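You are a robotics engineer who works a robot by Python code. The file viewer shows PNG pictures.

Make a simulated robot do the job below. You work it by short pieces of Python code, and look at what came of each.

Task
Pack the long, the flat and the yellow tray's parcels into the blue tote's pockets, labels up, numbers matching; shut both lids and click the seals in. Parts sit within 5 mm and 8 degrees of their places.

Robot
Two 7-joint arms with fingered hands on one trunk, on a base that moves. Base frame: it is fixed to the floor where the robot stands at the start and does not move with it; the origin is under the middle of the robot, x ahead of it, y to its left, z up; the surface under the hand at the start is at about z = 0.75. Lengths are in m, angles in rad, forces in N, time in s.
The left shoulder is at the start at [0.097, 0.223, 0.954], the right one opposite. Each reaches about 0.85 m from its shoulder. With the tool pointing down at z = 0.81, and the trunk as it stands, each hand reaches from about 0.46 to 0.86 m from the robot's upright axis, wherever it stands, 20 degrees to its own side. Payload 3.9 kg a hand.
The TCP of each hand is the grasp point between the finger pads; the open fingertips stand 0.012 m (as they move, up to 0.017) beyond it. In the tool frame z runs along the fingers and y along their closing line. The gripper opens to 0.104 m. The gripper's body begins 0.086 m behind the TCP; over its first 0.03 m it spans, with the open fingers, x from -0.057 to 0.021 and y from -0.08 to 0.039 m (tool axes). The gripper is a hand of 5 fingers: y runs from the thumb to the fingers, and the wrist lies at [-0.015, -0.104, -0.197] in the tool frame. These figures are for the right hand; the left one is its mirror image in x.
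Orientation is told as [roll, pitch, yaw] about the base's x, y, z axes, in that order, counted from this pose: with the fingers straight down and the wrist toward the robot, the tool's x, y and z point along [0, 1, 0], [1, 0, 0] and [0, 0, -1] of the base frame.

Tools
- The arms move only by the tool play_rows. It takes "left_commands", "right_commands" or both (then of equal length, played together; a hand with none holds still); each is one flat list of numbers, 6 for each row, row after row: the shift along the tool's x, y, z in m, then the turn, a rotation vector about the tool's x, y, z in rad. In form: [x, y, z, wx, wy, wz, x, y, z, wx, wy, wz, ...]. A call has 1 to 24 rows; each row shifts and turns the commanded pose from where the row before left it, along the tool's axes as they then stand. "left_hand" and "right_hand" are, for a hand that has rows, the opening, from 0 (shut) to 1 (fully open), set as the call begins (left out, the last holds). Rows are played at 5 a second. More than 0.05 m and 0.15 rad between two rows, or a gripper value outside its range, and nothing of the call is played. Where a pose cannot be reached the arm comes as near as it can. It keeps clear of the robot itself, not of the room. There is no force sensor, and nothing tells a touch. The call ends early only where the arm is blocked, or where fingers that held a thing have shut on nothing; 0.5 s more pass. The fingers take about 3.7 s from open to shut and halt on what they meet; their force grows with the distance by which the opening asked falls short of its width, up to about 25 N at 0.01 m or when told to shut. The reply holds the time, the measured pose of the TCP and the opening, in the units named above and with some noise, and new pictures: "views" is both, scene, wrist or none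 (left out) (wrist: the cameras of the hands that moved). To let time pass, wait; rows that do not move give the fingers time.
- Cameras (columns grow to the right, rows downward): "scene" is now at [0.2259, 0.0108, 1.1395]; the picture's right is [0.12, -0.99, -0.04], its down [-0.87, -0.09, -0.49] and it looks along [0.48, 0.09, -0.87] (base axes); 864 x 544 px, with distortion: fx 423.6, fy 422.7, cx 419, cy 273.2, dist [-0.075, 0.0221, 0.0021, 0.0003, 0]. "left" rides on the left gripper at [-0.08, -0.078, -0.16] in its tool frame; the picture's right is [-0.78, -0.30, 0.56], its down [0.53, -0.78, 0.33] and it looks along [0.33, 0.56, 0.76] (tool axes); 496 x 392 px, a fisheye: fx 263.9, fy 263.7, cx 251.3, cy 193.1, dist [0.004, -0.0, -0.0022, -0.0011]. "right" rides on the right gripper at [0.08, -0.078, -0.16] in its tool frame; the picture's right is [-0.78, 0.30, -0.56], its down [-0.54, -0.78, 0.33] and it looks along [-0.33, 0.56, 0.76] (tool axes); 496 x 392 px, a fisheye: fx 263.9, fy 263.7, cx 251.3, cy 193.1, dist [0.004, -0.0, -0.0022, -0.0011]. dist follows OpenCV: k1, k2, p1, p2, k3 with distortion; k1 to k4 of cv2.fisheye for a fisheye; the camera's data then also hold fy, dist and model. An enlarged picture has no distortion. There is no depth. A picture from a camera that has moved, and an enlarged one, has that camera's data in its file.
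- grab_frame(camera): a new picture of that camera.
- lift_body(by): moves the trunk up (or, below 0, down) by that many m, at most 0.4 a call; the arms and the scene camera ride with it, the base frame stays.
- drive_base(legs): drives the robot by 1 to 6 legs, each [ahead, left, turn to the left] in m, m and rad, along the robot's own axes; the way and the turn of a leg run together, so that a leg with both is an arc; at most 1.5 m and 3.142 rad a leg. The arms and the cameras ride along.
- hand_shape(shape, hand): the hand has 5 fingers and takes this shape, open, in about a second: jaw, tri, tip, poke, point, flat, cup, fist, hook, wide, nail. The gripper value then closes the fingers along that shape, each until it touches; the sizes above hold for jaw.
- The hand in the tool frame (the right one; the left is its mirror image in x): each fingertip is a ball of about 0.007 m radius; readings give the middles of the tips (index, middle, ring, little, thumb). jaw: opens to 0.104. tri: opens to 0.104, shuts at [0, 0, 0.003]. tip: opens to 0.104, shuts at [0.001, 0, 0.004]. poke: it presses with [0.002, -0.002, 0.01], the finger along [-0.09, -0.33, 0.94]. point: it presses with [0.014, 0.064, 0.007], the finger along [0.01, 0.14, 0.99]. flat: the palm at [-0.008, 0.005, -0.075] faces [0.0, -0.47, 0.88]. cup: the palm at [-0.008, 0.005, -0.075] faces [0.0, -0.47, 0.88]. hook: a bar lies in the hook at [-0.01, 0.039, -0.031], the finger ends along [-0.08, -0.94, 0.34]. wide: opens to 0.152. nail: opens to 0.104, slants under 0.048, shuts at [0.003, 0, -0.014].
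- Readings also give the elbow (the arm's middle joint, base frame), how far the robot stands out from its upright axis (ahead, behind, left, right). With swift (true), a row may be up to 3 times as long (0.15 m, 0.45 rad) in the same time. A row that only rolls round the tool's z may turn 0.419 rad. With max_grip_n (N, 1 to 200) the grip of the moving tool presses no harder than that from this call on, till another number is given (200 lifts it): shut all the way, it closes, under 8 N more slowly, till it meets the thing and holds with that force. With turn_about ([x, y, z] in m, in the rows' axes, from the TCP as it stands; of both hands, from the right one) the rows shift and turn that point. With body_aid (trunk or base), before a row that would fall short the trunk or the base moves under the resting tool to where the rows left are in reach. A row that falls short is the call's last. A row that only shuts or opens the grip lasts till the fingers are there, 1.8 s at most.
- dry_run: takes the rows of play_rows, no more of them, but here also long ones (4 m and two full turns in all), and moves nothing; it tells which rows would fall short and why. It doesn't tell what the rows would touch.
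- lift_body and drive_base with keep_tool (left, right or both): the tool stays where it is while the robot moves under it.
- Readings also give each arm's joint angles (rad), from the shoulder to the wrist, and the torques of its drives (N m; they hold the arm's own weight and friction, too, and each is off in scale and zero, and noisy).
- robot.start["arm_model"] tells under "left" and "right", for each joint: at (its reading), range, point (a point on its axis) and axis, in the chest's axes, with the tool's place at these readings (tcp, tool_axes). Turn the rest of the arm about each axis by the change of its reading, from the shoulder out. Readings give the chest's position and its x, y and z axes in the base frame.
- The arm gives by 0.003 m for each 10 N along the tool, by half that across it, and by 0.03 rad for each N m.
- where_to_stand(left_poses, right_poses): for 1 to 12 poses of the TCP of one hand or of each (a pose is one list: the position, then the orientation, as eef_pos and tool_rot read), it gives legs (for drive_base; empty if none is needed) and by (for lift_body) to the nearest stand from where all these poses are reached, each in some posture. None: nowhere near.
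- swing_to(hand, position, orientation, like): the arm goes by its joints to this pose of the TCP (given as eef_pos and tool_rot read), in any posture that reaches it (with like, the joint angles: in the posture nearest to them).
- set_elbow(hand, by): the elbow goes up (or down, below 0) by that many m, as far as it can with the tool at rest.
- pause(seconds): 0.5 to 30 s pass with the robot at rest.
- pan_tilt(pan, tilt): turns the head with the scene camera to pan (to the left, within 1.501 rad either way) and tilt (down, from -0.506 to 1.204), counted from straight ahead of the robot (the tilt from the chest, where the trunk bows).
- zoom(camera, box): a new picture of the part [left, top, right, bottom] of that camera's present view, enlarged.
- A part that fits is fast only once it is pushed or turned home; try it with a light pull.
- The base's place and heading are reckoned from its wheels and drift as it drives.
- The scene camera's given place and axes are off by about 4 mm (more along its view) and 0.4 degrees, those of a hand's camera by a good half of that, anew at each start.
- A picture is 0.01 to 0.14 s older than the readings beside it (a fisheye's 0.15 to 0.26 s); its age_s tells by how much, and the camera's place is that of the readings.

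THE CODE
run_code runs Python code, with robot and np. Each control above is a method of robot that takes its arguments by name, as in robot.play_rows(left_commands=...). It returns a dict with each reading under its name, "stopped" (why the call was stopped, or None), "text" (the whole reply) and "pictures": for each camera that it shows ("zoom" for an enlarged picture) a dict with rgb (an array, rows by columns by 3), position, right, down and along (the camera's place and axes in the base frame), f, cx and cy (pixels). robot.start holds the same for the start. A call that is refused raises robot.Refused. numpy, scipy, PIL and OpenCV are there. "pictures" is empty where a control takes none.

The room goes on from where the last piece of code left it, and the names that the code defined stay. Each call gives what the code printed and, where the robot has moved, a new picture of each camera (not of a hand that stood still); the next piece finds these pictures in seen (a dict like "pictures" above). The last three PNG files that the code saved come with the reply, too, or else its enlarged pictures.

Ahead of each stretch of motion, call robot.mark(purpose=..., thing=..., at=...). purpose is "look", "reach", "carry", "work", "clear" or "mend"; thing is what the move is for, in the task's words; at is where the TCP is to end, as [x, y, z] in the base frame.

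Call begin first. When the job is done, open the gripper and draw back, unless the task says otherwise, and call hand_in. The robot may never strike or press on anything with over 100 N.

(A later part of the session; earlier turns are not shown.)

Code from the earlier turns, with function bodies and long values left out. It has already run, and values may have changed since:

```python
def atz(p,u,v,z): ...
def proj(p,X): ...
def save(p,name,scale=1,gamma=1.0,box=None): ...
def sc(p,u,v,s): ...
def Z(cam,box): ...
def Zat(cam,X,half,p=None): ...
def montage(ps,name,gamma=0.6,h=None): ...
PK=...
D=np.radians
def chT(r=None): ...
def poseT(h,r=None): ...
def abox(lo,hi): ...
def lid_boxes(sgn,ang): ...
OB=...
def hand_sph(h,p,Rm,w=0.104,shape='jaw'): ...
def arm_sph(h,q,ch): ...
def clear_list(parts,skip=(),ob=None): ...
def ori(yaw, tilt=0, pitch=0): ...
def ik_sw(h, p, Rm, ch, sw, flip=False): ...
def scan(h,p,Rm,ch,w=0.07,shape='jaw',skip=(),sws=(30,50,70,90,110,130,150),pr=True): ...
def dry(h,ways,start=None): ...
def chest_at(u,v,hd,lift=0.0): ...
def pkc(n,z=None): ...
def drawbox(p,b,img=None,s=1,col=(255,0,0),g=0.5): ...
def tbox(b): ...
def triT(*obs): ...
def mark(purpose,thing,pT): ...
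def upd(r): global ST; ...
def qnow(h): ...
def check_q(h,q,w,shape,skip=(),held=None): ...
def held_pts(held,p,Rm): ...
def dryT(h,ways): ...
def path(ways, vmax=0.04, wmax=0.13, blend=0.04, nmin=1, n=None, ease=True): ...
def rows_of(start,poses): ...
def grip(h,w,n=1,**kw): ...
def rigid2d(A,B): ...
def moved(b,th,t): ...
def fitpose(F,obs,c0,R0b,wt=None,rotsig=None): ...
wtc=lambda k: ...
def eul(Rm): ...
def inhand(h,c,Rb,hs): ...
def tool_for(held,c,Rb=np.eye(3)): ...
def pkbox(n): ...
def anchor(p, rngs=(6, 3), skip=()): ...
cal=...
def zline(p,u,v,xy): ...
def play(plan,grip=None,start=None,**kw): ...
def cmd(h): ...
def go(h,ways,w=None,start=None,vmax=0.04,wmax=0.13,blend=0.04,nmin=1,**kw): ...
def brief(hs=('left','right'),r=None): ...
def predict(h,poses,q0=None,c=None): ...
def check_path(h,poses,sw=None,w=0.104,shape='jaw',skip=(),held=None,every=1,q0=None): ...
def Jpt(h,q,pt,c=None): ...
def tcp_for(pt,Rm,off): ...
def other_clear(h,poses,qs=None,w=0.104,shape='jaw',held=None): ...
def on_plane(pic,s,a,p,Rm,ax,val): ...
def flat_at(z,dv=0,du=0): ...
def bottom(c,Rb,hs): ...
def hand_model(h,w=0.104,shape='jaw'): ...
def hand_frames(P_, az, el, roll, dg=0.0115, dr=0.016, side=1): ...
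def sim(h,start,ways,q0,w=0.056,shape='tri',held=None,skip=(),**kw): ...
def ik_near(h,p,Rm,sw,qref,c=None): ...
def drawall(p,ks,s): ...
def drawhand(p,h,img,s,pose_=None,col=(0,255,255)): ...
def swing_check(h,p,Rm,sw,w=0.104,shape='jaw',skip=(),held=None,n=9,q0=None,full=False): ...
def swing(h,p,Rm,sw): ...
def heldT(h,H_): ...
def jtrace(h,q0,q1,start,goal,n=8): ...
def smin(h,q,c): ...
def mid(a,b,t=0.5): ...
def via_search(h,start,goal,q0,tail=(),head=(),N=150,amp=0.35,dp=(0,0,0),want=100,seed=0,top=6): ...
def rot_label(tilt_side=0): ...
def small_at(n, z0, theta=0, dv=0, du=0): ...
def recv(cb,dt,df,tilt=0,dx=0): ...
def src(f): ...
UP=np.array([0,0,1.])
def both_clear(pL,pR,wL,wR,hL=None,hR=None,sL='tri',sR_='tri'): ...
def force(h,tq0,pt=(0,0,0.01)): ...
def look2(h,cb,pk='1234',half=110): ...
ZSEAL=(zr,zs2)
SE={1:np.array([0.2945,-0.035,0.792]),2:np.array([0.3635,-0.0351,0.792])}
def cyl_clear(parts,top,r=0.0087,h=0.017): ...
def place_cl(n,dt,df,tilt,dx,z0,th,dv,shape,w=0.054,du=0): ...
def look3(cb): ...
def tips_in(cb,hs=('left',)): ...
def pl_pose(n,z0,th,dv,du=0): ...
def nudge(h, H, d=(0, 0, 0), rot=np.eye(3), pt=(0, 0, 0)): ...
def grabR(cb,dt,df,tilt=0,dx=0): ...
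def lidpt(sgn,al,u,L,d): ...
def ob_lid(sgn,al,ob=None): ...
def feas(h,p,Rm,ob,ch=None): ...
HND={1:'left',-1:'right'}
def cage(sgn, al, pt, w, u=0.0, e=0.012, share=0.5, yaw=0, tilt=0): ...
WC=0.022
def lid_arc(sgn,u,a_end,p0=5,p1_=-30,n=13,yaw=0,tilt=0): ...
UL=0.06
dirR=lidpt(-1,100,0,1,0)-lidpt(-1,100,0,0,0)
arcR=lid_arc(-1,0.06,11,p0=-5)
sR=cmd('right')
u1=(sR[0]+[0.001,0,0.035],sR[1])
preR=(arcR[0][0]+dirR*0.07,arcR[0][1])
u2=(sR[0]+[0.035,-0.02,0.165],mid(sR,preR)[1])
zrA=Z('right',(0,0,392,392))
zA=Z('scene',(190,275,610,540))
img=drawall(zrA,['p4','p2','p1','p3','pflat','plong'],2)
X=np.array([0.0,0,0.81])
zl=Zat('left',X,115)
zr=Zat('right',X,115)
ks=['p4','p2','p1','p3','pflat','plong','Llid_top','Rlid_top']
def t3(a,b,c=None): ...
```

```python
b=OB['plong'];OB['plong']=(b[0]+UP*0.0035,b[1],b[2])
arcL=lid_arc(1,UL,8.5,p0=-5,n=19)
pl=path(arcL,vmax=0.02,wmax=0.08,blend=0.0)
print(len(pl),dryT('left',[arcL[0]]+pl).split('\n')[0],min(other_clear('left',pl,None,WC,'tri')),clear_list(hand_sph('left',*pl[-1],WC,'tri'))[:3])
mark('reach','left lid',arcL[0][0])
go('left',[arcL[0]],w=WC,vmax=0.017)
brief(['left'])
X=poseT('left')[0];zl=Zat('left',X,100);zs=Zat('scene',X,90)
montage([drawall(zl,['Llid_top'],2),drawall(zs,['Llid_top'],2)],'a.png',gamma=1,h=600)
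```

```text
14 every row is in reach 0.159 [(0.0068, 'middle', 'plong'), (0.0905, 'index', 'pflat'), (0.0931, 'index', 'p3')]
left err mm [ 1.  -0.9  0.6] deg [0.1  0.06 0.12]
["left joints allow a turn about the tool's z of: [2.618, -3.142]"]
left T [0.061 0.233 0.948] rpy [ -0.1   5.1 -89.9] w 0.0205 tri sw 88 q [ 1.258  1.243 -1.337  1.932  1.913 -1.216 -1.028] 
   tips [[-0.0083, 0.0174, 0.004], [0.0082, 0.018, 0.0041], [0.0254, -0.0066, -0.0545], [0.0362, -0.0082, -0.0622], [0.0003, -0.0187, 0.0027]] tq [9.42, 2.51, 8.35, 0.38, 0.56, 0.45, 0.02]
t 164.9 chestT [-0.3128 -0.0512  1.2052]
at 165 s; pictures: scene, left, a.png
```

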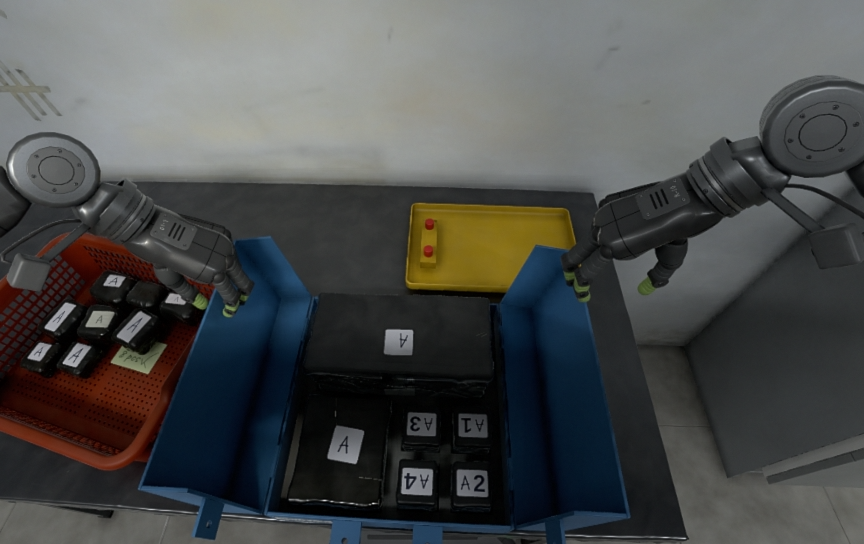

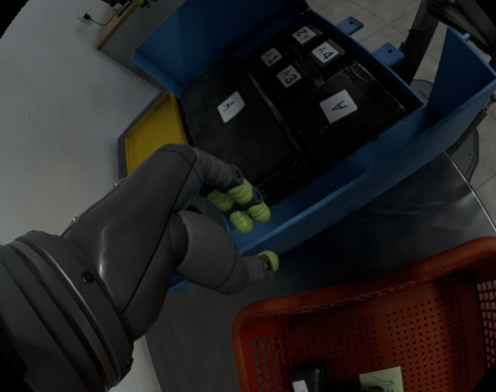

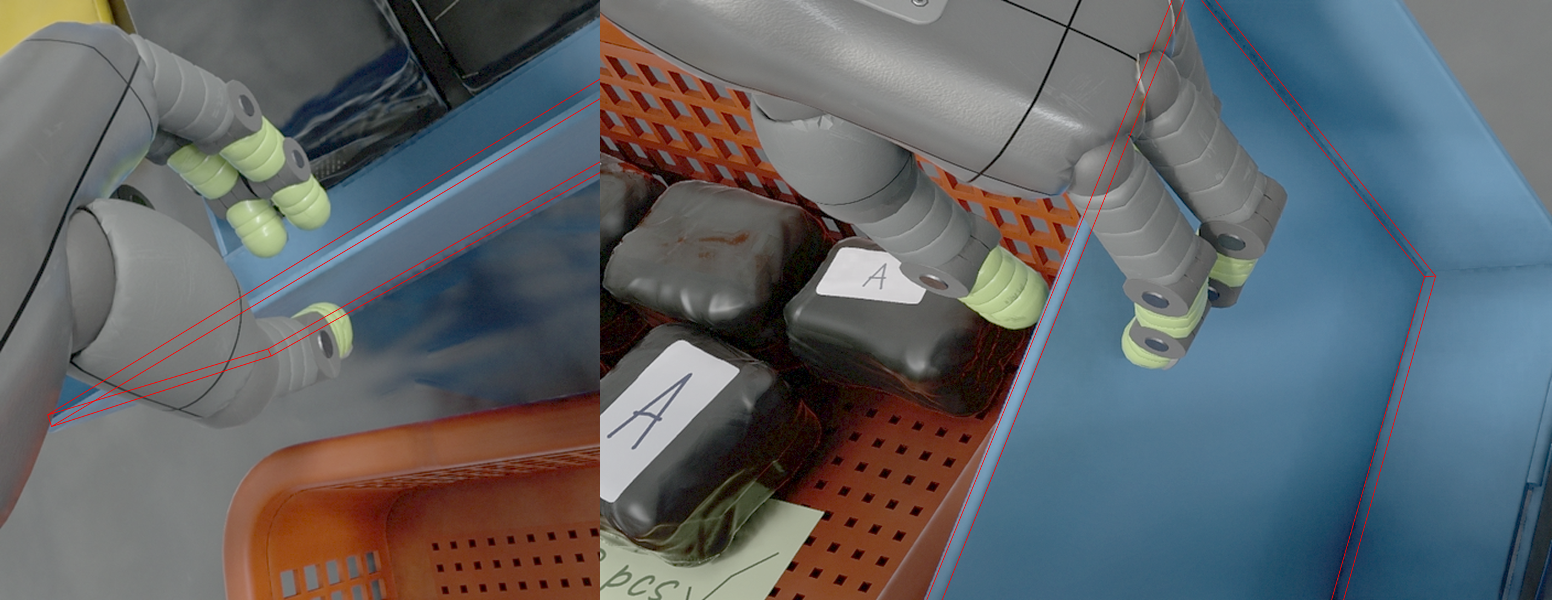

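```python
mark('work','left lid',pl[-1][0])
play({'left':pl})
brief(['left'])
OB.update(lid_boxes(1,D(8.5)))
X=poseT('left')[0];zl=Zat('left',X,100);zs=Zat('scene',X+[-0.08,0.03,0],190);zr=Zat('right',X+[-0.08,0,0],90)
ks=['Llid_top','Llid_near','Llid_far','wN']
montage([drawall(zl,ks,2),drawall(zr,ks,2)],'a.png',gamma=1,h=800);save(drawall(zs,ks,2),'b.png',0.8)
```

```text
left err mm [0.7 0.2 0.2] deg [ 0.08 -0.2   0.17]
["left joints allow a turn about the tool's z of: [2.793, -2.967]"]
left T [0.0607 0.0332 0.8898] rpy [  0.2  30.1 -89.7] w 0.0219 tri sw 86 q [ 1.363  0.478 -1.602  1.908  1.353 -1.389 -0.175] 
   tips [[-0.008, 0.0188, 0.0041], [0.0082, 0.018, 0.0041], [0.0254, -0.0066, -0.0545], [0.0362, -0.0082, -0.0622], [0.0003, -0.0187, 0.0027]] tq [12.8, 1.16, 8.19, 1.29, 0.18, 0.18, -0.07]
t 168.6 chestT [-0.3121 -0.0527  1.2052]
at 169 s; pictures: scene, left, a.png, b.png
```

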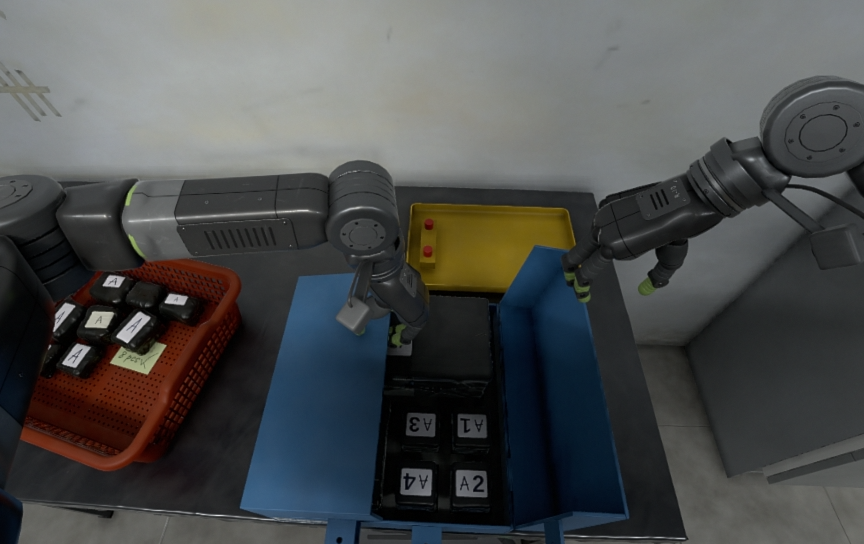

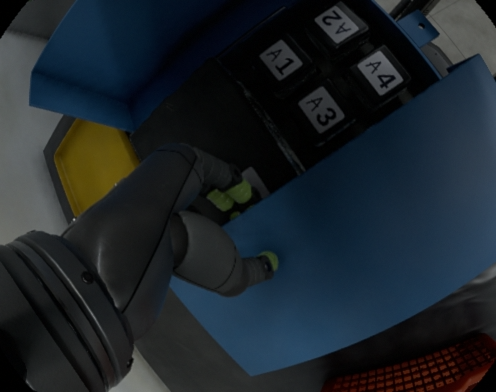

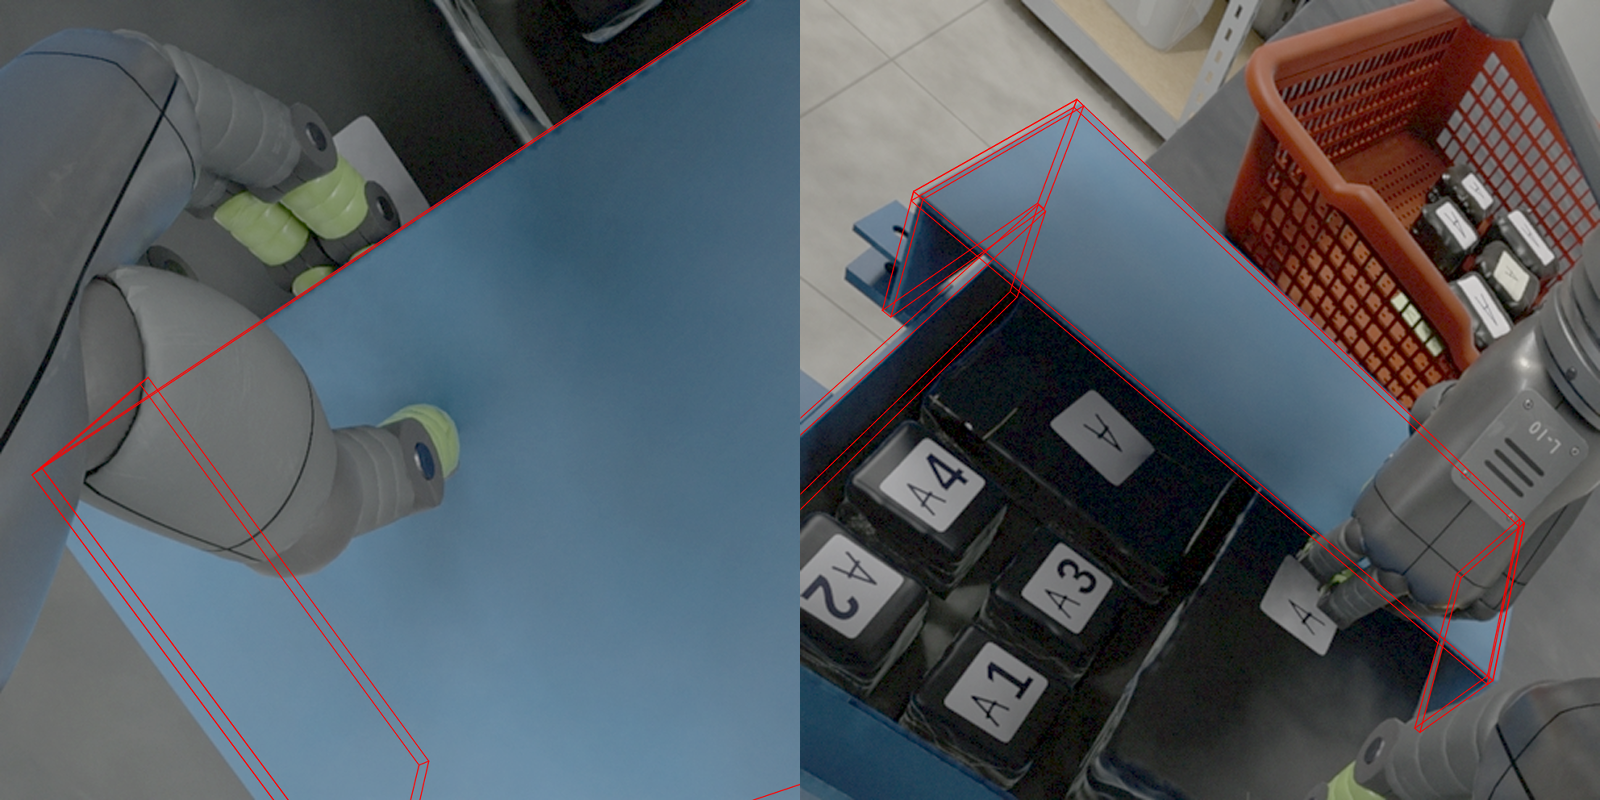

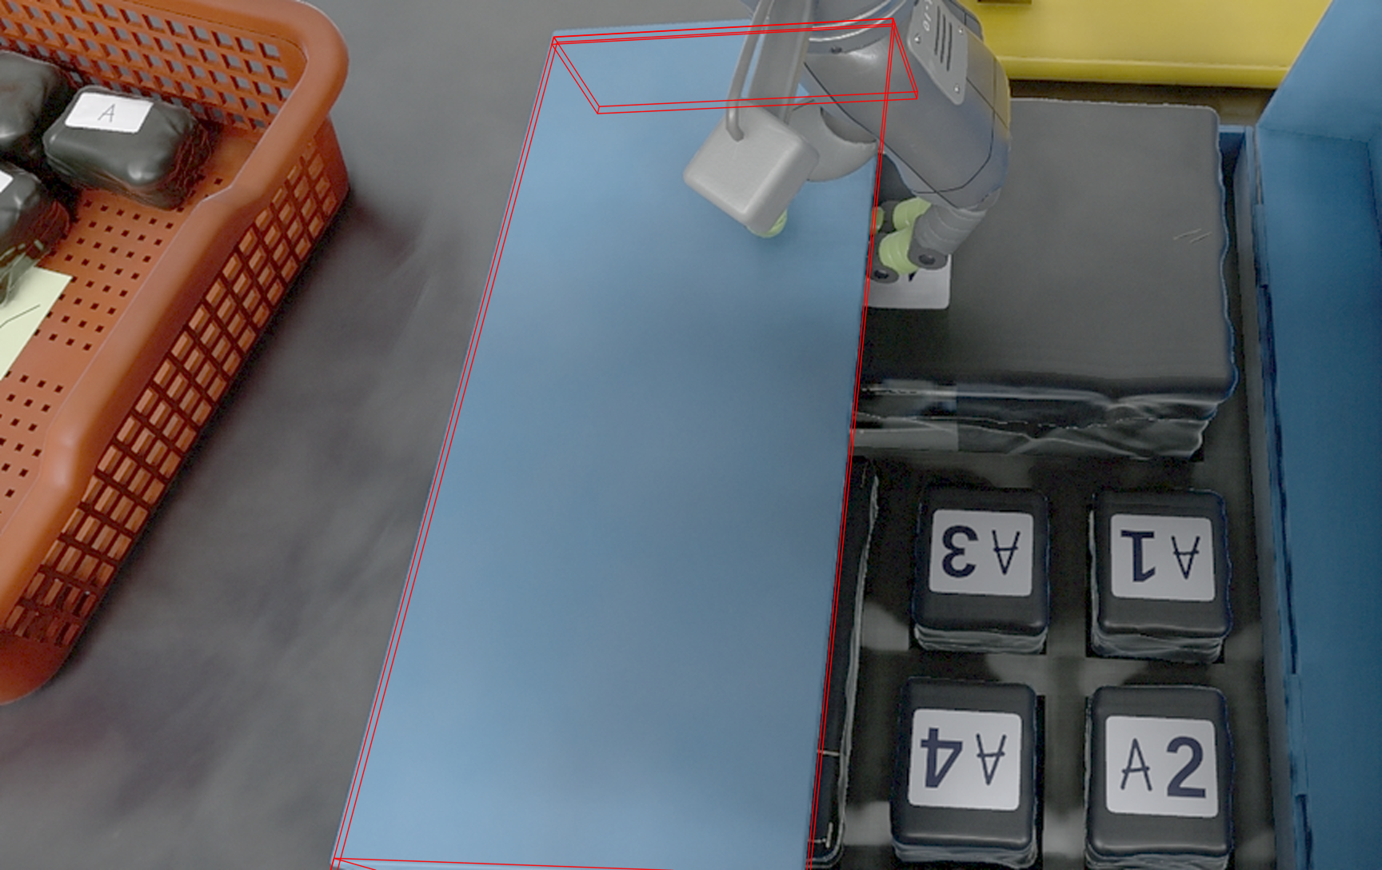

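```python
p,Rm=cmd('left')
mark('clear','left lid',p+[0,-0.04,0.002])
go('left',[(p+[0,-0.02,-0.001],Rm),(p+[0,-0.04,0.002],Rm)],vmax=0.01,blend=0.005)
brief(['left'])
OB.update(lid_boxes(1,0))
X=poseT('left')[0];zl=Zat('left',X,100);zs=Zat('scene',X+[-0.12,0.05,0],190);zr=Zat('right',np.array([-0.15,0.03,0.83]),35)
montage([drawall(zl,ks,2),drawall(zr,ks,2)],'a.png',gamma=1,h=800);save(drawall(zs,ks,2),'b.png',0.8)
```

```text
left err mm [-0.7 -0.6 -0. ] deg [ 0.08 -0.1   0.23]
["left joints allow a turn about the tool's z of: [2.443, -2.618]"]
left T [ 0.0593 -0.0075  0.8916] rpy [  0.1  30.1 -89.7] w 0.0216 tri sw 84 q [ 1.36   0.358 -1.595  1.845  1.346 -1.408 -0.117] 
   tips [[-0.0082, 0.0174, 0.0043], [0.0082, 0.018, 0.0041], [0.0254, -0.0066, -0.0545], [0.0362, -0.0082, -0.0622], [0.0003, -0.0187, 0.0027]] tq [13.42, 0.18, 8.55, 1.12, 0.19, 0.28, 0.01]
t 170.1 chestT [-0.3121 -0.053   1.2052]
at 170 s; pictures: scene, left, a.png, b.png
```

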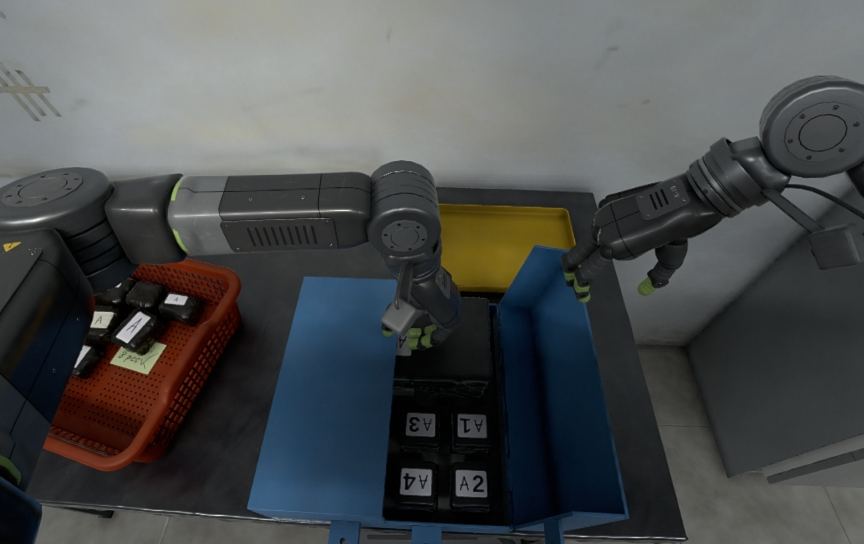

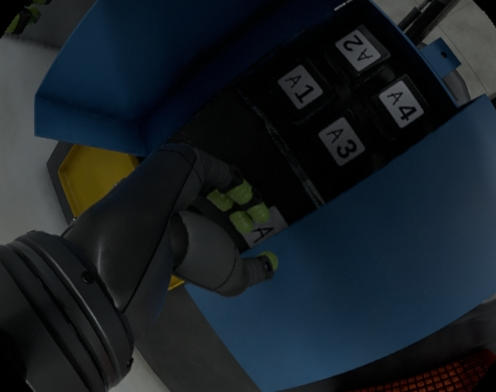

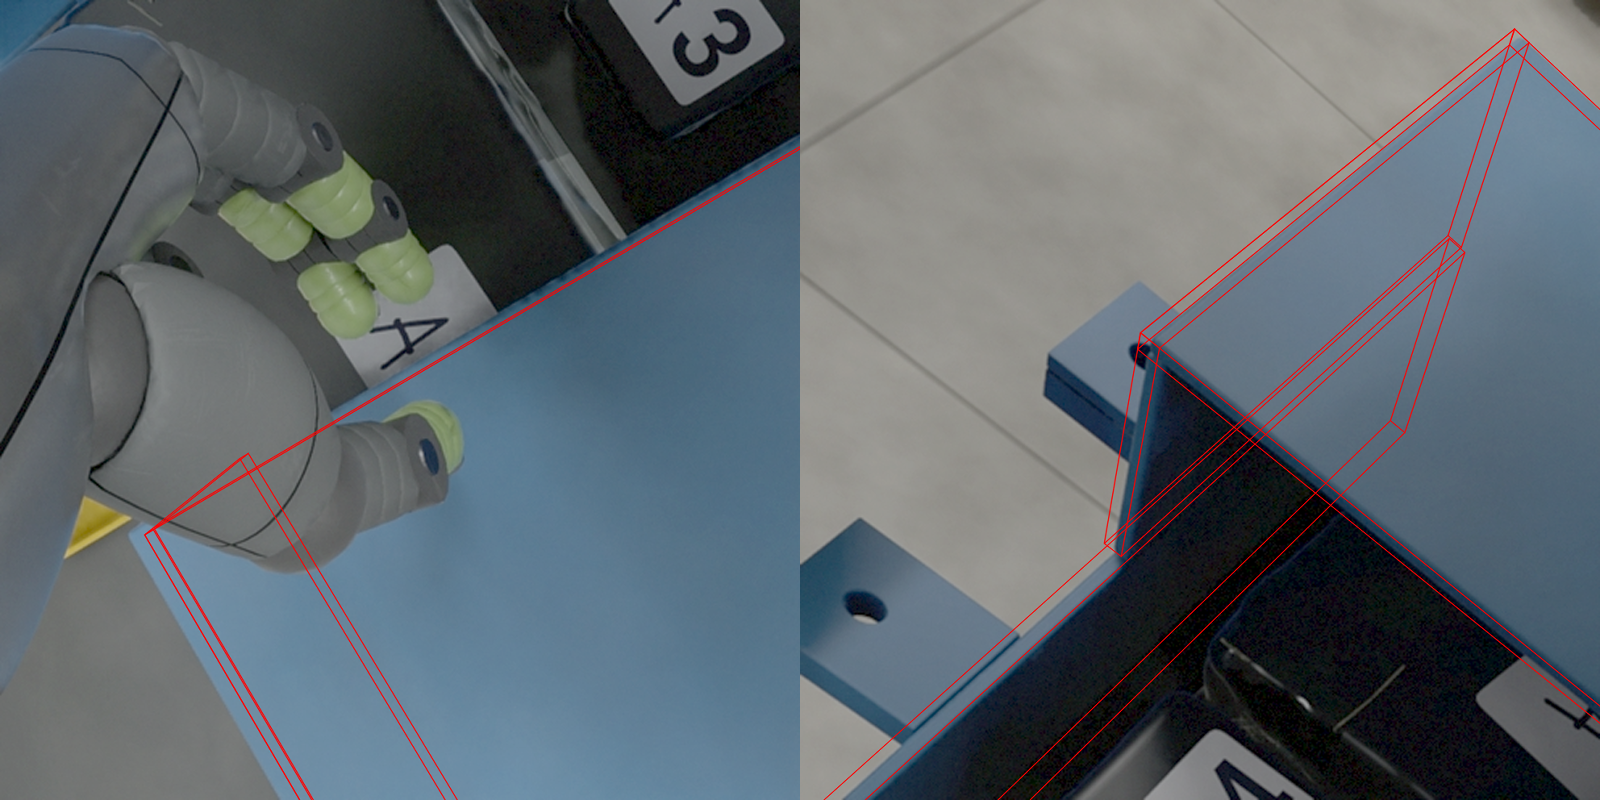

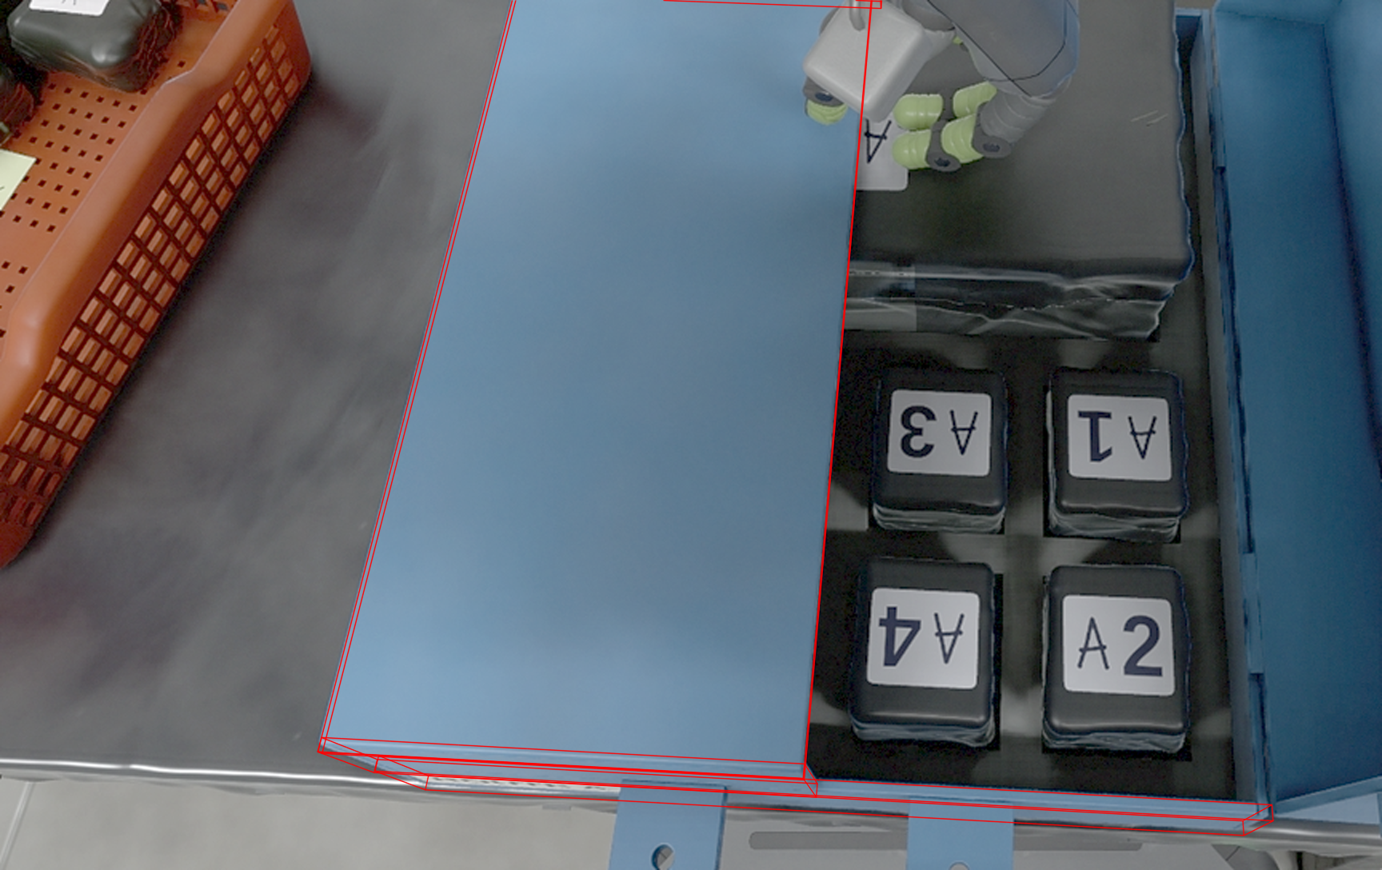

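```python
HOLE={1:np.array([-0.184,0.050,0.816]),-1:np.array([-0.1845,-0.050,0.816])}
def closed_ob():
    o={k:v for k,v in OB.items() if 'lid' not in k and not k.startswith('tab') and not k.startswith('p')}
    o['lids']=abox((-0.162,-0.157,0.80),(0.166,0.155,0.869))
    for s in(1,-1):o['tab%d'%s]=abox((-0.197,HOLE[s][1]-0.018,0.805),(-0.16,HOLE[s][1]+0.018,0.816))
    return o
OC=closed_ob()
def seal_pose(h,base,yaw,tilt,pitch=0,hz=0.0114,shape='tri'):
    Rm=ori(yaw,tilt,pitch);return base+UP*hz-Rm@np.array([0,0,0.003]),Rm
for shape in('tri','tip'):
  for yaw in (75,90,105,120):
    row=[]
    for tl in (-10,-15,-20,-25,-30,-40):
        hz=0.0083+(0.009*np.sin(D(-tl)) if shape=='tri' else 0.002)
        cl=clear_list(hand_sph('right',*seal_pose('right',HOLE[-1],yaw,tl,0,hz),0.024,shape),ob={'l':OC['lids']})[0];row.append('%d: %.4f %s'%(tl,cl[0],cl[1][:3]))
    print(shape,yaw,' | '.join(row))
hm=hand_model('right',0.016,'tri')
for k in('index','middle','ring','little','thumb'):print(k,np.round(hm[k][::2],4).tolist())
```

```text
tri 75 -10: -0.0090 rin | -15: -0.0057 rin | -20: -0.0022 rin | -25: -0.0002 mid | -30: 0.0008 mid | -40: 0.0027 mid
tri 90 -10: -0.0038 rin | -15: -0.0003 rin | -20: 0.0033 rin | -25: 0.0067 mid | -30: 0.0070 mid | -40: 0.0078 mid
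tri 105 -10: -0.0020 rin | -15: 0.0020 rin | -20: 0.0061 rin | -25: 0.0097 thu | -30: 0.0098 thu | -40: 0.0099 thu
tri 120 -10: -0.0012 rin | -15: 0.0006 thu | -20: 0.0018 thu | -25: 0.0031 thu | -30: 0.0043 thu | -40: 0.0051 thu
tip 75 -10: -0.0090 rin | -15: -0.0057 rin | -20: -0.0022 rin | -25: 0.0013 rin | -30: 0.0049 rin | -40: 0.0111 ind
tip 90 -10: -0.0038 rin | -15: -0.0003 rin | -20: 0.0033 rin | -25: 0.0069 rin | -30: 0.0106 rin | -40: 0.0151 thu
tip 105 -10: -0.0019 rin | -15: 0.0020 rin | -20: 0.0056 lit | -25: 0.0093 lit | -30: 0.0098 thu | -40: 0.0099 thu
tip 120 -10: -0.0012 rin | -15: 0.0006 thu | -20: 0.0018 thu | -25: 0.0031 thu | -30: 0.0043 thu | -40: 0.0051 thu
index [[0.011, 0.02, -0.072, 0.011], [0.0107, 0.0248, -0.0601, 0.0106], [0.0104, 0.0296, -0.0482, 0.0101], [0.0101, 0.0344, -0.0364, 0.0097], [0.01, 0.0368, -0.0304, 0.0095], [0.0096, 0.0322, -0.0188, 0.009], [0.0092, 0.0276, -0.0071, 0.0085], [0.0091, 0.0251, -0.005, 0.0079], [0.009, 0.02, -0.0007, 0.0076], [0.0088, 0.015, 0.0035, 0.0073]]
middle [[-0.01, 0.028, -0.075, 0.011], [-0.0099, 0.0326, -0.0636, 0.0106], [-0.0098, 0.0371, -0.0523, 0.0102], [-0.0097, 0.0417, -0.0409, 0.0099], [-0.0096, 0.0462, -0.0296, 0.0095], [-0.0095, 0.0424, -0.0231, 0.0092], [-0.0094, 0.0347, -0.0103, 0.0088], [-0.0093, 0.0309, -0.0039, 0.008], [-0.0093, 0.0245, -0.0009, 0.0077], [-0.0092, 0.0182, 0.002, 0.0074]]
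ring [[-0.028, 0.02, -0.077, 0.011], [-0.0267, 0.0207, -0.0643, 0.0106], [-0.0253, 0.0214, -0.0516, 0.0101], [-0.024, 0.0221, -0.0389, 0.0097], [-0.0233, 0.0225, -0.0325, 0.0095], [-0.0231, 0.0096, -0.0348, 0.009], [-0.0229, -0.0034, -0.0371, 0.0085], [-0.0232, -0.0041, -0.0402, 0.0079], [-0.0239, -0.0056, -0.0465, 0.0076], [-0.0245, -0.007, -0.0527, 0.0073]]
little [[-0.044, 0.011, -0.083, 0.011], [-0.0413, 0.0143, -0.0705, 0.0105], [-0.0385, 0.0176, -0.058, 0.01], [-0.0358, 0.0208, -0.0455, 0.0095], [-0.0351, 0.0136, -0.0447, 0.0092], [-0.0337, -0.0008, -0.0432, 0.0085], [-0.0343, -0.0028, -0.0463, 0.0078], [-0.0354, -0.0069, -0.0524, 0.0075]]
thumb [[0.0, -0.027, -0.1, 0.017], [0.0, -0.0292, -0.0872, 0.0158], [0.0, -0.0315, -0.0744, 0.0145], [0.0, -0.0337, -0.0616, 0.0132], [0.0, -0.0359, -0.0487, 0.012], [0.0, -0.0344, -0.0419, 0.0108], [0.0, -0.0312, -0.0283, 0.0104], [0.0, -0.028, -0.0146, 0.01], [0.0, -0.026, -0.0118, 0.0088], [0.0, -0.022, -0.0063, 0.0085], [0.0, -0.018, -0.0008, 0.0082]]
at 170 s; pictures: none, as the robot has not moved
```

```python
SB={k:SE[k]-UP*0.017 for k in SE}
for h,k,yw in(('left',1,-70),('left',2,-60),('right',2,60),('right',1,70)):
    g=seal_pose(h,SB[k],yw,-19);print(h,k,yw);scan(h,*g,chT(),0.034,'tri',skip=['seal%d'%k]+[x for x in OB if x.startswith('Rlid')],sws=(50,70,90,110))
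for bu in (-0.6,-0.66,-0.72):
    ch=chest_at(bu,-0.02,0.0,0.12)
    print(bu,[feas(HND[s],*seal_pose(HND[s],HOLE[s],-100*s,-19),OC,ch) for s in(1,-1)],np.round(ik_sw('right',*seal_pose('right',HOLE[-1],100,-19),ch,75),2))
sL=cmd('left');gS1=seal_pose('left',SB[1],-70,-19);preS1=(gS1[0]+UP*0.035,gS1[1])
plL=path([sL,(sL[0]+[0.02,0,0.04],sL[1]),(gS1[0]+[-0.03,0,0.14],gS1[1]),preS1],blend=0.04)
q=check_path('left',plL,None,0.034,'tri');print(np.round(q,2))
arcR=lid_arc(-1,0.06,11,p0=-5,n=19);plR=path(arcR,vmax=0.02,wmax=0.08,blend=0.0)
outR=[(plR[-1][0]+[0,0.045,0.004],plR[-1][1])]
print(both_clear(plL,[cmd('right')]*len(plL)+plR+outR,0.034,WC))
print(clear_list(hand_sph('right',*plR[-1],WC,'tri'),skip=[x for x in OB if x.startswith('Rlid')])[:2])
```

```text
left 1 -70
  hand [(0.0019, 'middle', 'holder'), (0.005, 'thumb', 'trayL'), (0.0198, 'little', 'seal2')] 
  q4 -1.00 unreach
left 2 -60
  hand [(0.0008, 'middle', 'holder'), (0.006, 'thumb', 'trayL'), (0.0214, 'middle', 'trayF')] 
  q4 -1.00 unreach
right 2 60
  hand [(0.0015, 'index', 'trayL'), (0.0054, 'index', 'holder'), (0.0218, 'index', 'trayfloor')] 
  q4 0.73 50:j0.44 c0.087 | 70:j0.49 c0.099 | 90:j0.50 c0.108 | 110:j0.47 c0.115
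right 1 70
  hand [(0.0012, 'index', 'trayL'), (0.0058, 'index', 'holder'), (0.0218, 'index', 'trayfloor')] 
  q4 1.16 50:j0.62 c0.071 | 70:j0.69 c0.080 | 90:j0.70 c0.083 | 110:j0.53 c0.083
-0.6 [' 30-120 1.22', ' 20-130 1.81'] [ 0.96  0.65 -1.36  1.81  1.26 -0.82 -0.82]
-0.66 [' 20-120 0.80', ' 20-120 1.57'] [ 1.02  0.56 -1.35  1.57  1.44 -0.83 -1.02]
-0.72 ['unreach', ' 20-120 1.27'] [ 1.09  0.44 -1.34  1.27  1.61 -0.87 -1.24]
0 [ 0.067 -0.007  0.905] sw 84 j0.59 (0.0203, 'middle', 'plong') (0.1923, 'fore', 'Rlid_far')  body 0.167
1 [ 0.092 -0.009  0.927] sw 83 j0.58 (0.0443, 'middle', 'plong') (0.2027, 'elbow', 'basket')  body 0.195
2 [ 0.125 -0.014  0.931] sw 81 j0.63 (0.0504, 'middle', 'plong') (0.1976, 'elbow', 'basket')  body 0.235
3 [ 0.155 -0.018  0.931] sw 79 j0.67 (0.0538, 'index', 'plong') (0.19, 'elbow', 'basket')  body 0.256
4 [ 0.186 -0.023  0.93 ] sw 76 j0.70 (0.059, 'thumb', 'Llid_far') (0.1829, 'elbow', 'basket')  body 0.255
5 [ 0.216 -0.027  0.93 ] sw 74 j0.68 (0.0699, 'thumb', 'Llid_far') (0.1775, 'elbow', 'basket')  body 0.251
6 [ 0.248 -0.032  0.927] sw 70 j0.61 (0.088, 'thumb', 'Llid_far') (0.1751, 'upper', 'basket')  body 0.244
7 [ 0.273 -0.035  0.901] sw 68 j0.50 (0.0957, 'middle', 'seal1') (0.1541, 'fore', 'wall')  body 0.230
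8 [ 0.284 -0.035  0.864] sw 85 j0.09 (0.0597, 'middle', 'seal1') (0.1441, 'fore', 'wall')  body 0.208
9 [ 0.292 -0.035  0.835] sw 67 j0.33 (0.0314, 'middle', 'seal1') (0.1259, 'fore', 'Llid_far')  body 0.212
10 [ 0.295 -0.035  0.824] sw 68 j0.33 (0.0218, 'middle', 'seal1') (0.1171, 'fore', 'Llid_far')  body 0.210
[ 1.21 -0.01 -1.24  0.36  1.88 -1.21 -1.02]
[0.129, 0.125, 0.133, 0.148, 0.17, 0.196, 0.223, 0.249, 0.252, 0.257, 0.26, 0.245, 0.231, 0.213, 0.195, 0.178, 0.161, 0.145, 0.132, 0.121, 0.109, 0.1, 0.093, 0.087, 0.045]
[(0.0067, 'middle', 'Llid_top'), (0.0131, 'middle', 'plong')]
at 170 s; pictures: none, as the robot has not moved
```

```python
zr0,zs0=ZSEAL;s1=760/496;s2=760/544
for z_ in (0.765,0.77,0.775,0.78):
    X=atz(*sc(cal(zs0),915-760,420,s2),z_);print(np.round(X,4),np.round((proj(cal(zr0),X)[0]+0.5)*s1,1))
def seal_pose(h,base,yaw,tilt,pitch=0,hz=0.0114,shape='tri'):
    s=1 if h=='right' else -1
    Rm=ori(s*yaw,-s*tilt,pitch);return base+UP*hz-Rm@np.array([0,0,0.003]),Rm
for h,k,yw in(('left',1,70),('left',1,55),('left',2,55),('right',2,55),('right',2,45),('right',1,55)):
    g=seal_pose(h,SB[k],yw,19);print(h,k,yw);scan(h,*g,chT(),0.030,'tri',skip=['seal%d'%k]+[x for x in OB if x.startswith('Rlid')],sws=(50,70,90,110))
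for bu in (-0.6,-0.66,-0.72):
  for bv in (-0.05,0):
    ch=chest_at(bu,bv,0.0,0.12)
    print(bu,bv,[feas(HND[s],*seal_pose(HND[s],HOLE[s],100,19),OC,ch) for s in(1,-1)])
```

```text
[0.3368 0.0045 0.765 ] [321.   24.9]
[0.3325 0.0041 0.77  ] [313.5  19.6]
[0.3282 0.0037 0.775 ] [305.6  14. ]
[0.3239 0.0033 0.78  ] [297.3   8.1]
left 1 70
  hand [(0.0044, 'index', 'holder'), (0.0062, 'thumb', 'trayL'), (0.0218, 'index', 'trayfloor')] 
  q4 1.10 50:j0.58 c0.058 | 70:j0.65 c0.065 | 90:j0.66 c0.067 | 110:j0.53 c0.067
left 1 55
  hand [(0.0038, 'index', 'holder'), (0.008, 'thumb', 'trayL'), (0.0218, 'index', 'trayfloor')] 
  q4 1.16 50:j0.56 c0.057 | 70:j0.63 c0.061 | 90:j0.63 c0.061 | 110:j0.52 c0.061
left 2 55
  hand [(0.0039, 'index', 'holder'), (0.0081, 'thumb', 'trayL'), (0.0218, 'index', 'trayfloor')] 
  q4 0.65 50:j0.38 c0.073 | 70:j0.42 c0.081 | 90:j0.42 c0.088 | 110:j0.39 c0.092
right 2 55
  hand [(0.0029, 'index', 'trayL'), (0.0038, 'index', 'holder'), (0.0218, 'index', 'trayfloor')] 
  q4 0.76 50:j0.44 c0.085 | 70:j0.49 c0.097 | 90:j0.49 c0.106 | 110:j0.46 c0.112
right 2 45
  hand [(0.0029, 'index', 'holder'), (0.0038, 'index', 'trayL'), (0.0218, 'index', 'trayfloor')] 
  q4 0.77 50:j0.41 c0.081 | 70:j0.46 c0.094 | 90:j0.47 c0.103 | 110:j0.43 c0.106
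right 1 55
  hand [(0.0029, 'index', 'trayL'), (0.0038, 'index', 'holder'), (0.0218, 'index', 'trayfloor')] 
  q4 1.21 50:j0.60 c0.066 | 70:j0.67 c0.074 | 90:j0.67 c0.075 | 110:j0.51 c0.075
-0.6 -0.05 [' 20-120 1.84', ' 20-130 1.78']
-0.6 0 [' 20-120 1.82', ' 20-120 1.82']
-0.66 -0.05 [' 20-120 1.60', ' 20-130 1.54']
-0.66 0 [' 20-120 1.58', ' 20-120 1.58']
-0.72 -0.05 [' 20-120 1.31', ' 20-120 1.24']
-0.72 0 [' 20-120 1.29', ' 20-120 1.29']
at 170 s; pictures: none, as the robot has not moved
```

```python
OB['trayL']=abox((0.217,-0.001,0.75),(0.427,0.005,0.7755))
def seal_pose(h,base,yaw,tilt,pitch=0,hz=0.0114):
    s=1 if h=='right' else -1
    Rm=ori(s*yaw,-s*tilt,pitch);return base+UP*hz-Rm@np.array([0,0.0012,0.003]),Rm
gS1=seal_pose('left',SB[1],65,19);preS1=(gS1[0]+UP*0.035,gS1[1])
plL=path([sL,(sL[0]+[0.02,0,0.04],sL[1]),(gS1[0]+[-0.04,0,0.135],gS1[1]),preS1],blend=0.04)
q=sim('left',sL,plL+[gS1],qnow('left'),0.032,skip=('seal1',))
t=dryT('left',plL+[gS1]).split('\n')[0];print(t);assert t.startswith('every')
print(both_clear(plL,[cmd('right')]*len(plL)+plR+outR,0.034,WC))
mark('reach','first seal',gS1[0])
play({'left':plL},{'left':0.032})
mark('reach','right lid',arcR[0][0])
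go('right',[arcR[0]],w=WC,vmax=0.017)
brief(['left','right'])
X=poseT('right')[0];zl=Zat('right',X,100);zs=Zat('scene',X,90)
montage([drawall(zl,['Rlid_top'],2),drawall(zs,['Rlid_top'],2)],'a.png',gamma=1,h=600)
print(other_clear('right',plR+outR,None,WC,'tri'),dryT('right',plR+outR).split('\n')[0])
```

```text
left n11 sw 84->78 jmin 0.60 dq 0.13 arm 0.064 body 0.168 err 0.000 (0.0042, 'index', 'holder') [ 1.11  0.26 -1.5   1.13  1.02 -0.63 -0.3 ]
Traceback (most recent call last):
  File "code158", line 9, in <module>
    t=dryT('left',plL+[gS1]).split('\n')[0];print(t);assert t.startswith('every')
      ~~~~^^^^^^^^^^^^^^^^^^
  File "code32", line 2, in dryT
    def dryT(h,ways): return dry(h,[toW(np.array(p,float),Rm) for p,Rm in ways])
                             ~~~^^^^^^^^^^^^^^^^^^^^^^^^^^^^^^^^^^^^^^^^^^^^^^^^
  File "code24", line 6, in dry
    for w in ways:rows+=list(row(cur,w));cur=w
                             ~~~^^^^^^^
TypeError: 'list' object is not callable
at 170 s; pictures: none, as the robot has not moved
```

```python
import linecache,re
defs={}
for k,v in list(linecache.cache.items()):
    if str(k).startswith('code') and len(v)>2:
        for i,l in enumerate(v[2]):
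            m=re.match(r'def (\w+)\(',l)
            if m:defs[m.group(1)]=(k,i)
bad=[n for n in defs if not callable(globals().get(n))];print(bad)
for n in bad:
    k,i=defs[n];L=linecache.cache[k][2];j=i+1
    while j<len(L) and L[j].startswith((' ','\t')):j+=1
    s=''.join(x if x.endswith('\n') else x+'\n' for x in L[i:j]);print(s)
    if n=='row':exec(s,globals())
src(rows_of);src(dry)
```

```text
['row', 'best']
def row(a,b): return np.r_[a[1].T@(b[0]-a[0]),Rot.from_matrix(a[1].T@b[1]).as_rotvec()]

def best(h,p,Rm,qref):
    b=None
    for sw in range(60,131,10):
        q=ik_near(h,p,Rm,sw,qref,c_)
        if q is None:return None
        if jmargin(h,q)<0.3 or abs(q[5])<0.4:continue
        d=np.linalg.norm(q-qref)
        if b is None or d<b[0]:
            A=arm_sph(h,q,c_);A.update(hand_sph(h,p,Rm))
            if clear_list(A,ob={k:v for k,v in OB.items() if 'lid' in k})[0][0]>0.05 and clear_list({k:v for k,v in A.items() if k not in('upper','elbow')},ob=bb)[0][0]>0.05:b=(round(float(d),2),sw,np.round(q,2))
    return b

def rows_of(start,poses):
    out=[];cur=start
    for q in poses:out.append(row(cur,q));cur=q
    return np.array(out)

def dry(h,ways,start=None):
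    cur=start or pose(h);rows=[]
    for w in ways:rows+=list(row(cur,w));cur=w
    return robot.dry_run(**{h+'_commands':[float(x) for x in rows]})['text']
at 170 s; pictures: none, as the robot has not moved
```

```python
t=dryT('left',plL+[gS1]).split('\n')[0];print(t);assert t.startswith('every')
print(both_clear(plL,[cmd('right')]*len(plL)+plR+outR,0.034,WC))
mark('reach','first seal',gS1[0])
play({'left':plL},{'left':0.032})
mark('reach','right lid',arcR[0][0])
go('right',[arcR[0]],w=WC,vmax=0.017)
brief(['left','right'])
X=poseT('right')[0];zl=Zat('right',X,100);zs=Zat('scene',X,90)
montage([drawall(zl,['Rlid_top'],2),drawall(zs,['Rlid_top'],2)],'a.png',gamma=1,h=600)
print(other_clear('right',plR+outR,None,WC,'tri'),dryT('right',plR+outR).split('\n')[0])
```

```text
every row is in reach
[0.129, 0.124, 0.129, 0.137, 0.149, 0.156, 0.153, 0.154, 0.162, 0.173, 0.178, 0.143, 0.128, 0.111, 0.093, 0.076, 0.061, 0.047, 0.033, 0.017, 0.006, 0.002, 0.003, 0.004, 0.015]
left err mm [ 3.2  0.3 -0.2] deg [ 0.13 -0.15  0.1 ]
["left joints allow a turn about the tool's z of: [1.047, -2.094]"]
right err mm [-0.3 -1.6  0.4] deg [ 0.02  0.11 -0.22]
["right joints allow a turn about the tool's z of: [1.222, -2.967]"]
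left T [ 0.2961 -0.0338  0.8236] rpy [ 19.2   0.1 -64.9] w 0.0311 tri sw 79 q [ 1.168  0.286 -1.484  1.216  1.016 -0.698 -0.248] 
   tips [[-0.0088, 0.0225, 0.0041], [0.0084, 0.0228, 0.0042], [0.0254, -0.0066, -0.0545], [0.0362, -0.0082, -0.0622], [-0.0004, -0.0236, 0.003]] tq [15.5, -0.03, 8.13, 2.29, 0.07, 0.98, 0.0]
right T [ 0.0597 -0.2375  0.9478] rpy [ 0.1  5.  89.8] w 0.022 tri sw 87 q [ 1.267  1.182 -1.367  2.115  1.759 -1.101 -0.686] 
   tips [[0.0093, 0.0177, 0.0042], [-0.0084, 0.0177, 0.0045], [-0.025, -0.0065, -0.055], [-0.0359, -0.0083, -0.0625], [0.0006, -0.0185, 0.0037]] tq [10.39, 1.94, 6.67, 0.84, 0.29, 0.51, 0.01]
t 175.1 chestT [-0.3116 -0.0528  1.2048]
[0.144, 0.129, 0.112, 0.095, 0.078, 0.063, 0.049, 0.035, 0.02, 0.009, 0.005, 0.005, 0.007, 0.014] every row is in reach
at 175 s; pictures: scene, right, left, a.png
```

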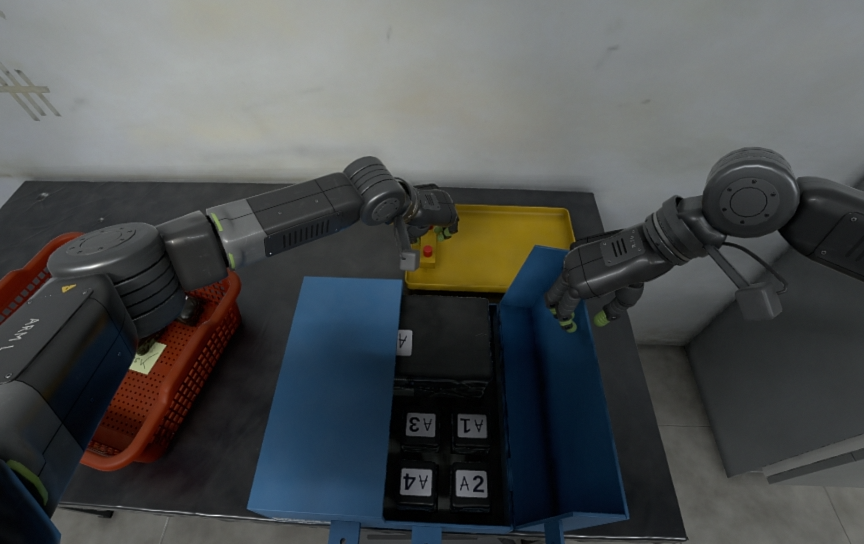

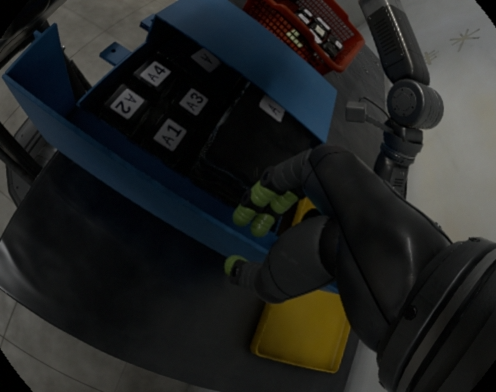

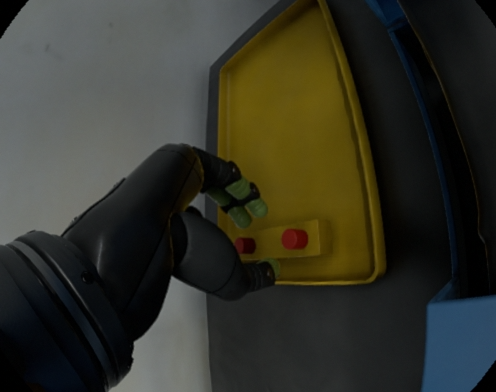

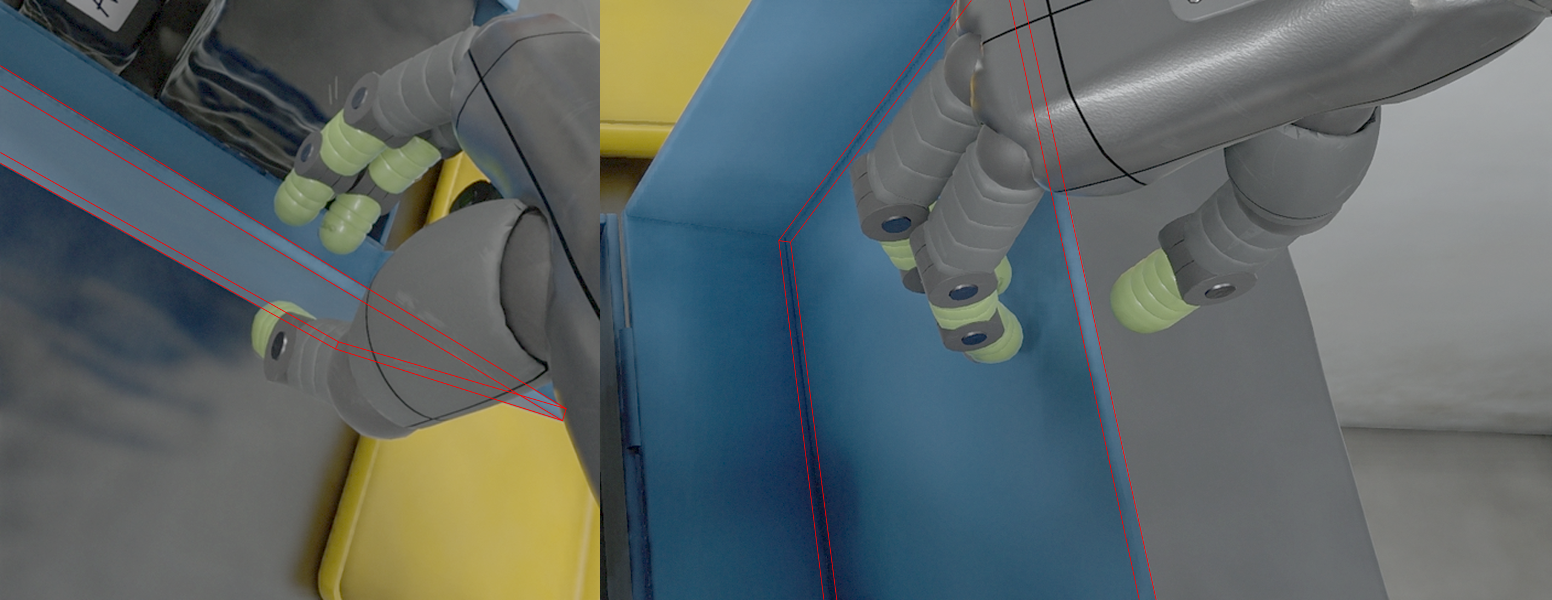

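```python
arcR2=[(p+[-0.04*min(1,i/13),0,0],Rm) for i,(p,Rm) in enumerate(arcR)]
plR=path(arcR2,vmax=0.02,wmax=0.08,blend=0.0)
outR=[(plR[-1][0]+[0,0.02,0.0],plR[-1][1]),(plR[-1][0]+[0,0.045,0.004],plR[-1][1])]
oc=other_clear('right',plR+outR,None,WC,'tri');t=dryT('right',plR+outR).split('\n')[0];print(oc,t)
lc=min(clear_list({**hand_sph('left',*poseT('left'),0.032,'tri'),**arm_sph('left',qnow('left'),chT())},ob=lid_boxes(-1,D(a)))[0] for a in range(0,100,5));print(lc)
assert min(oc)>0.03 and t.startswith('every') and lc[0]>0.02
mark('work','right lid',plR[-1][0])
play({'right':plR})
mark('clear','right lid',outR[-1][0])
go('right',outR,vmax=0.01,blend=0.005)
brief(['right'])
OB.update(lid_boxes(-1,0));ks=['Rlid_top','Rlid_near','Llid_top','wN']
X=poseT('right')[0];zr=Zat('right',X+[-0.1,-0.03,0],150);zs=Zat('scene',np.array([-0.08,-0.02,0.86]),190)
montage([drawall(zr,ks,2),drawall(zs,ks,2)],'a.png',gamma=1,h=760)
```

```text
[0.145, 0.133, 0.119, 0.106, 0.095, 0.085, 0.078, 0.067, 0.059, 0.053, 0.046, 0.042, 0.041, 0.042, 0.05, 0.046] every row is in reach
(0.0141, 'cam', 'Rlid_top')
Traceback (most recent call last):
  File "code161", line 7, in <module>
    assert min(oc)>0.03 and t.startswith('every') and lc[0]>0.02
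           ^^^^^^^^^^^^^^^^^^^^^^^^^^^^^^^^^^^^^^^^^^^^^^^^^^^^^
AssertionError
at 175 s; pictures: scene
```

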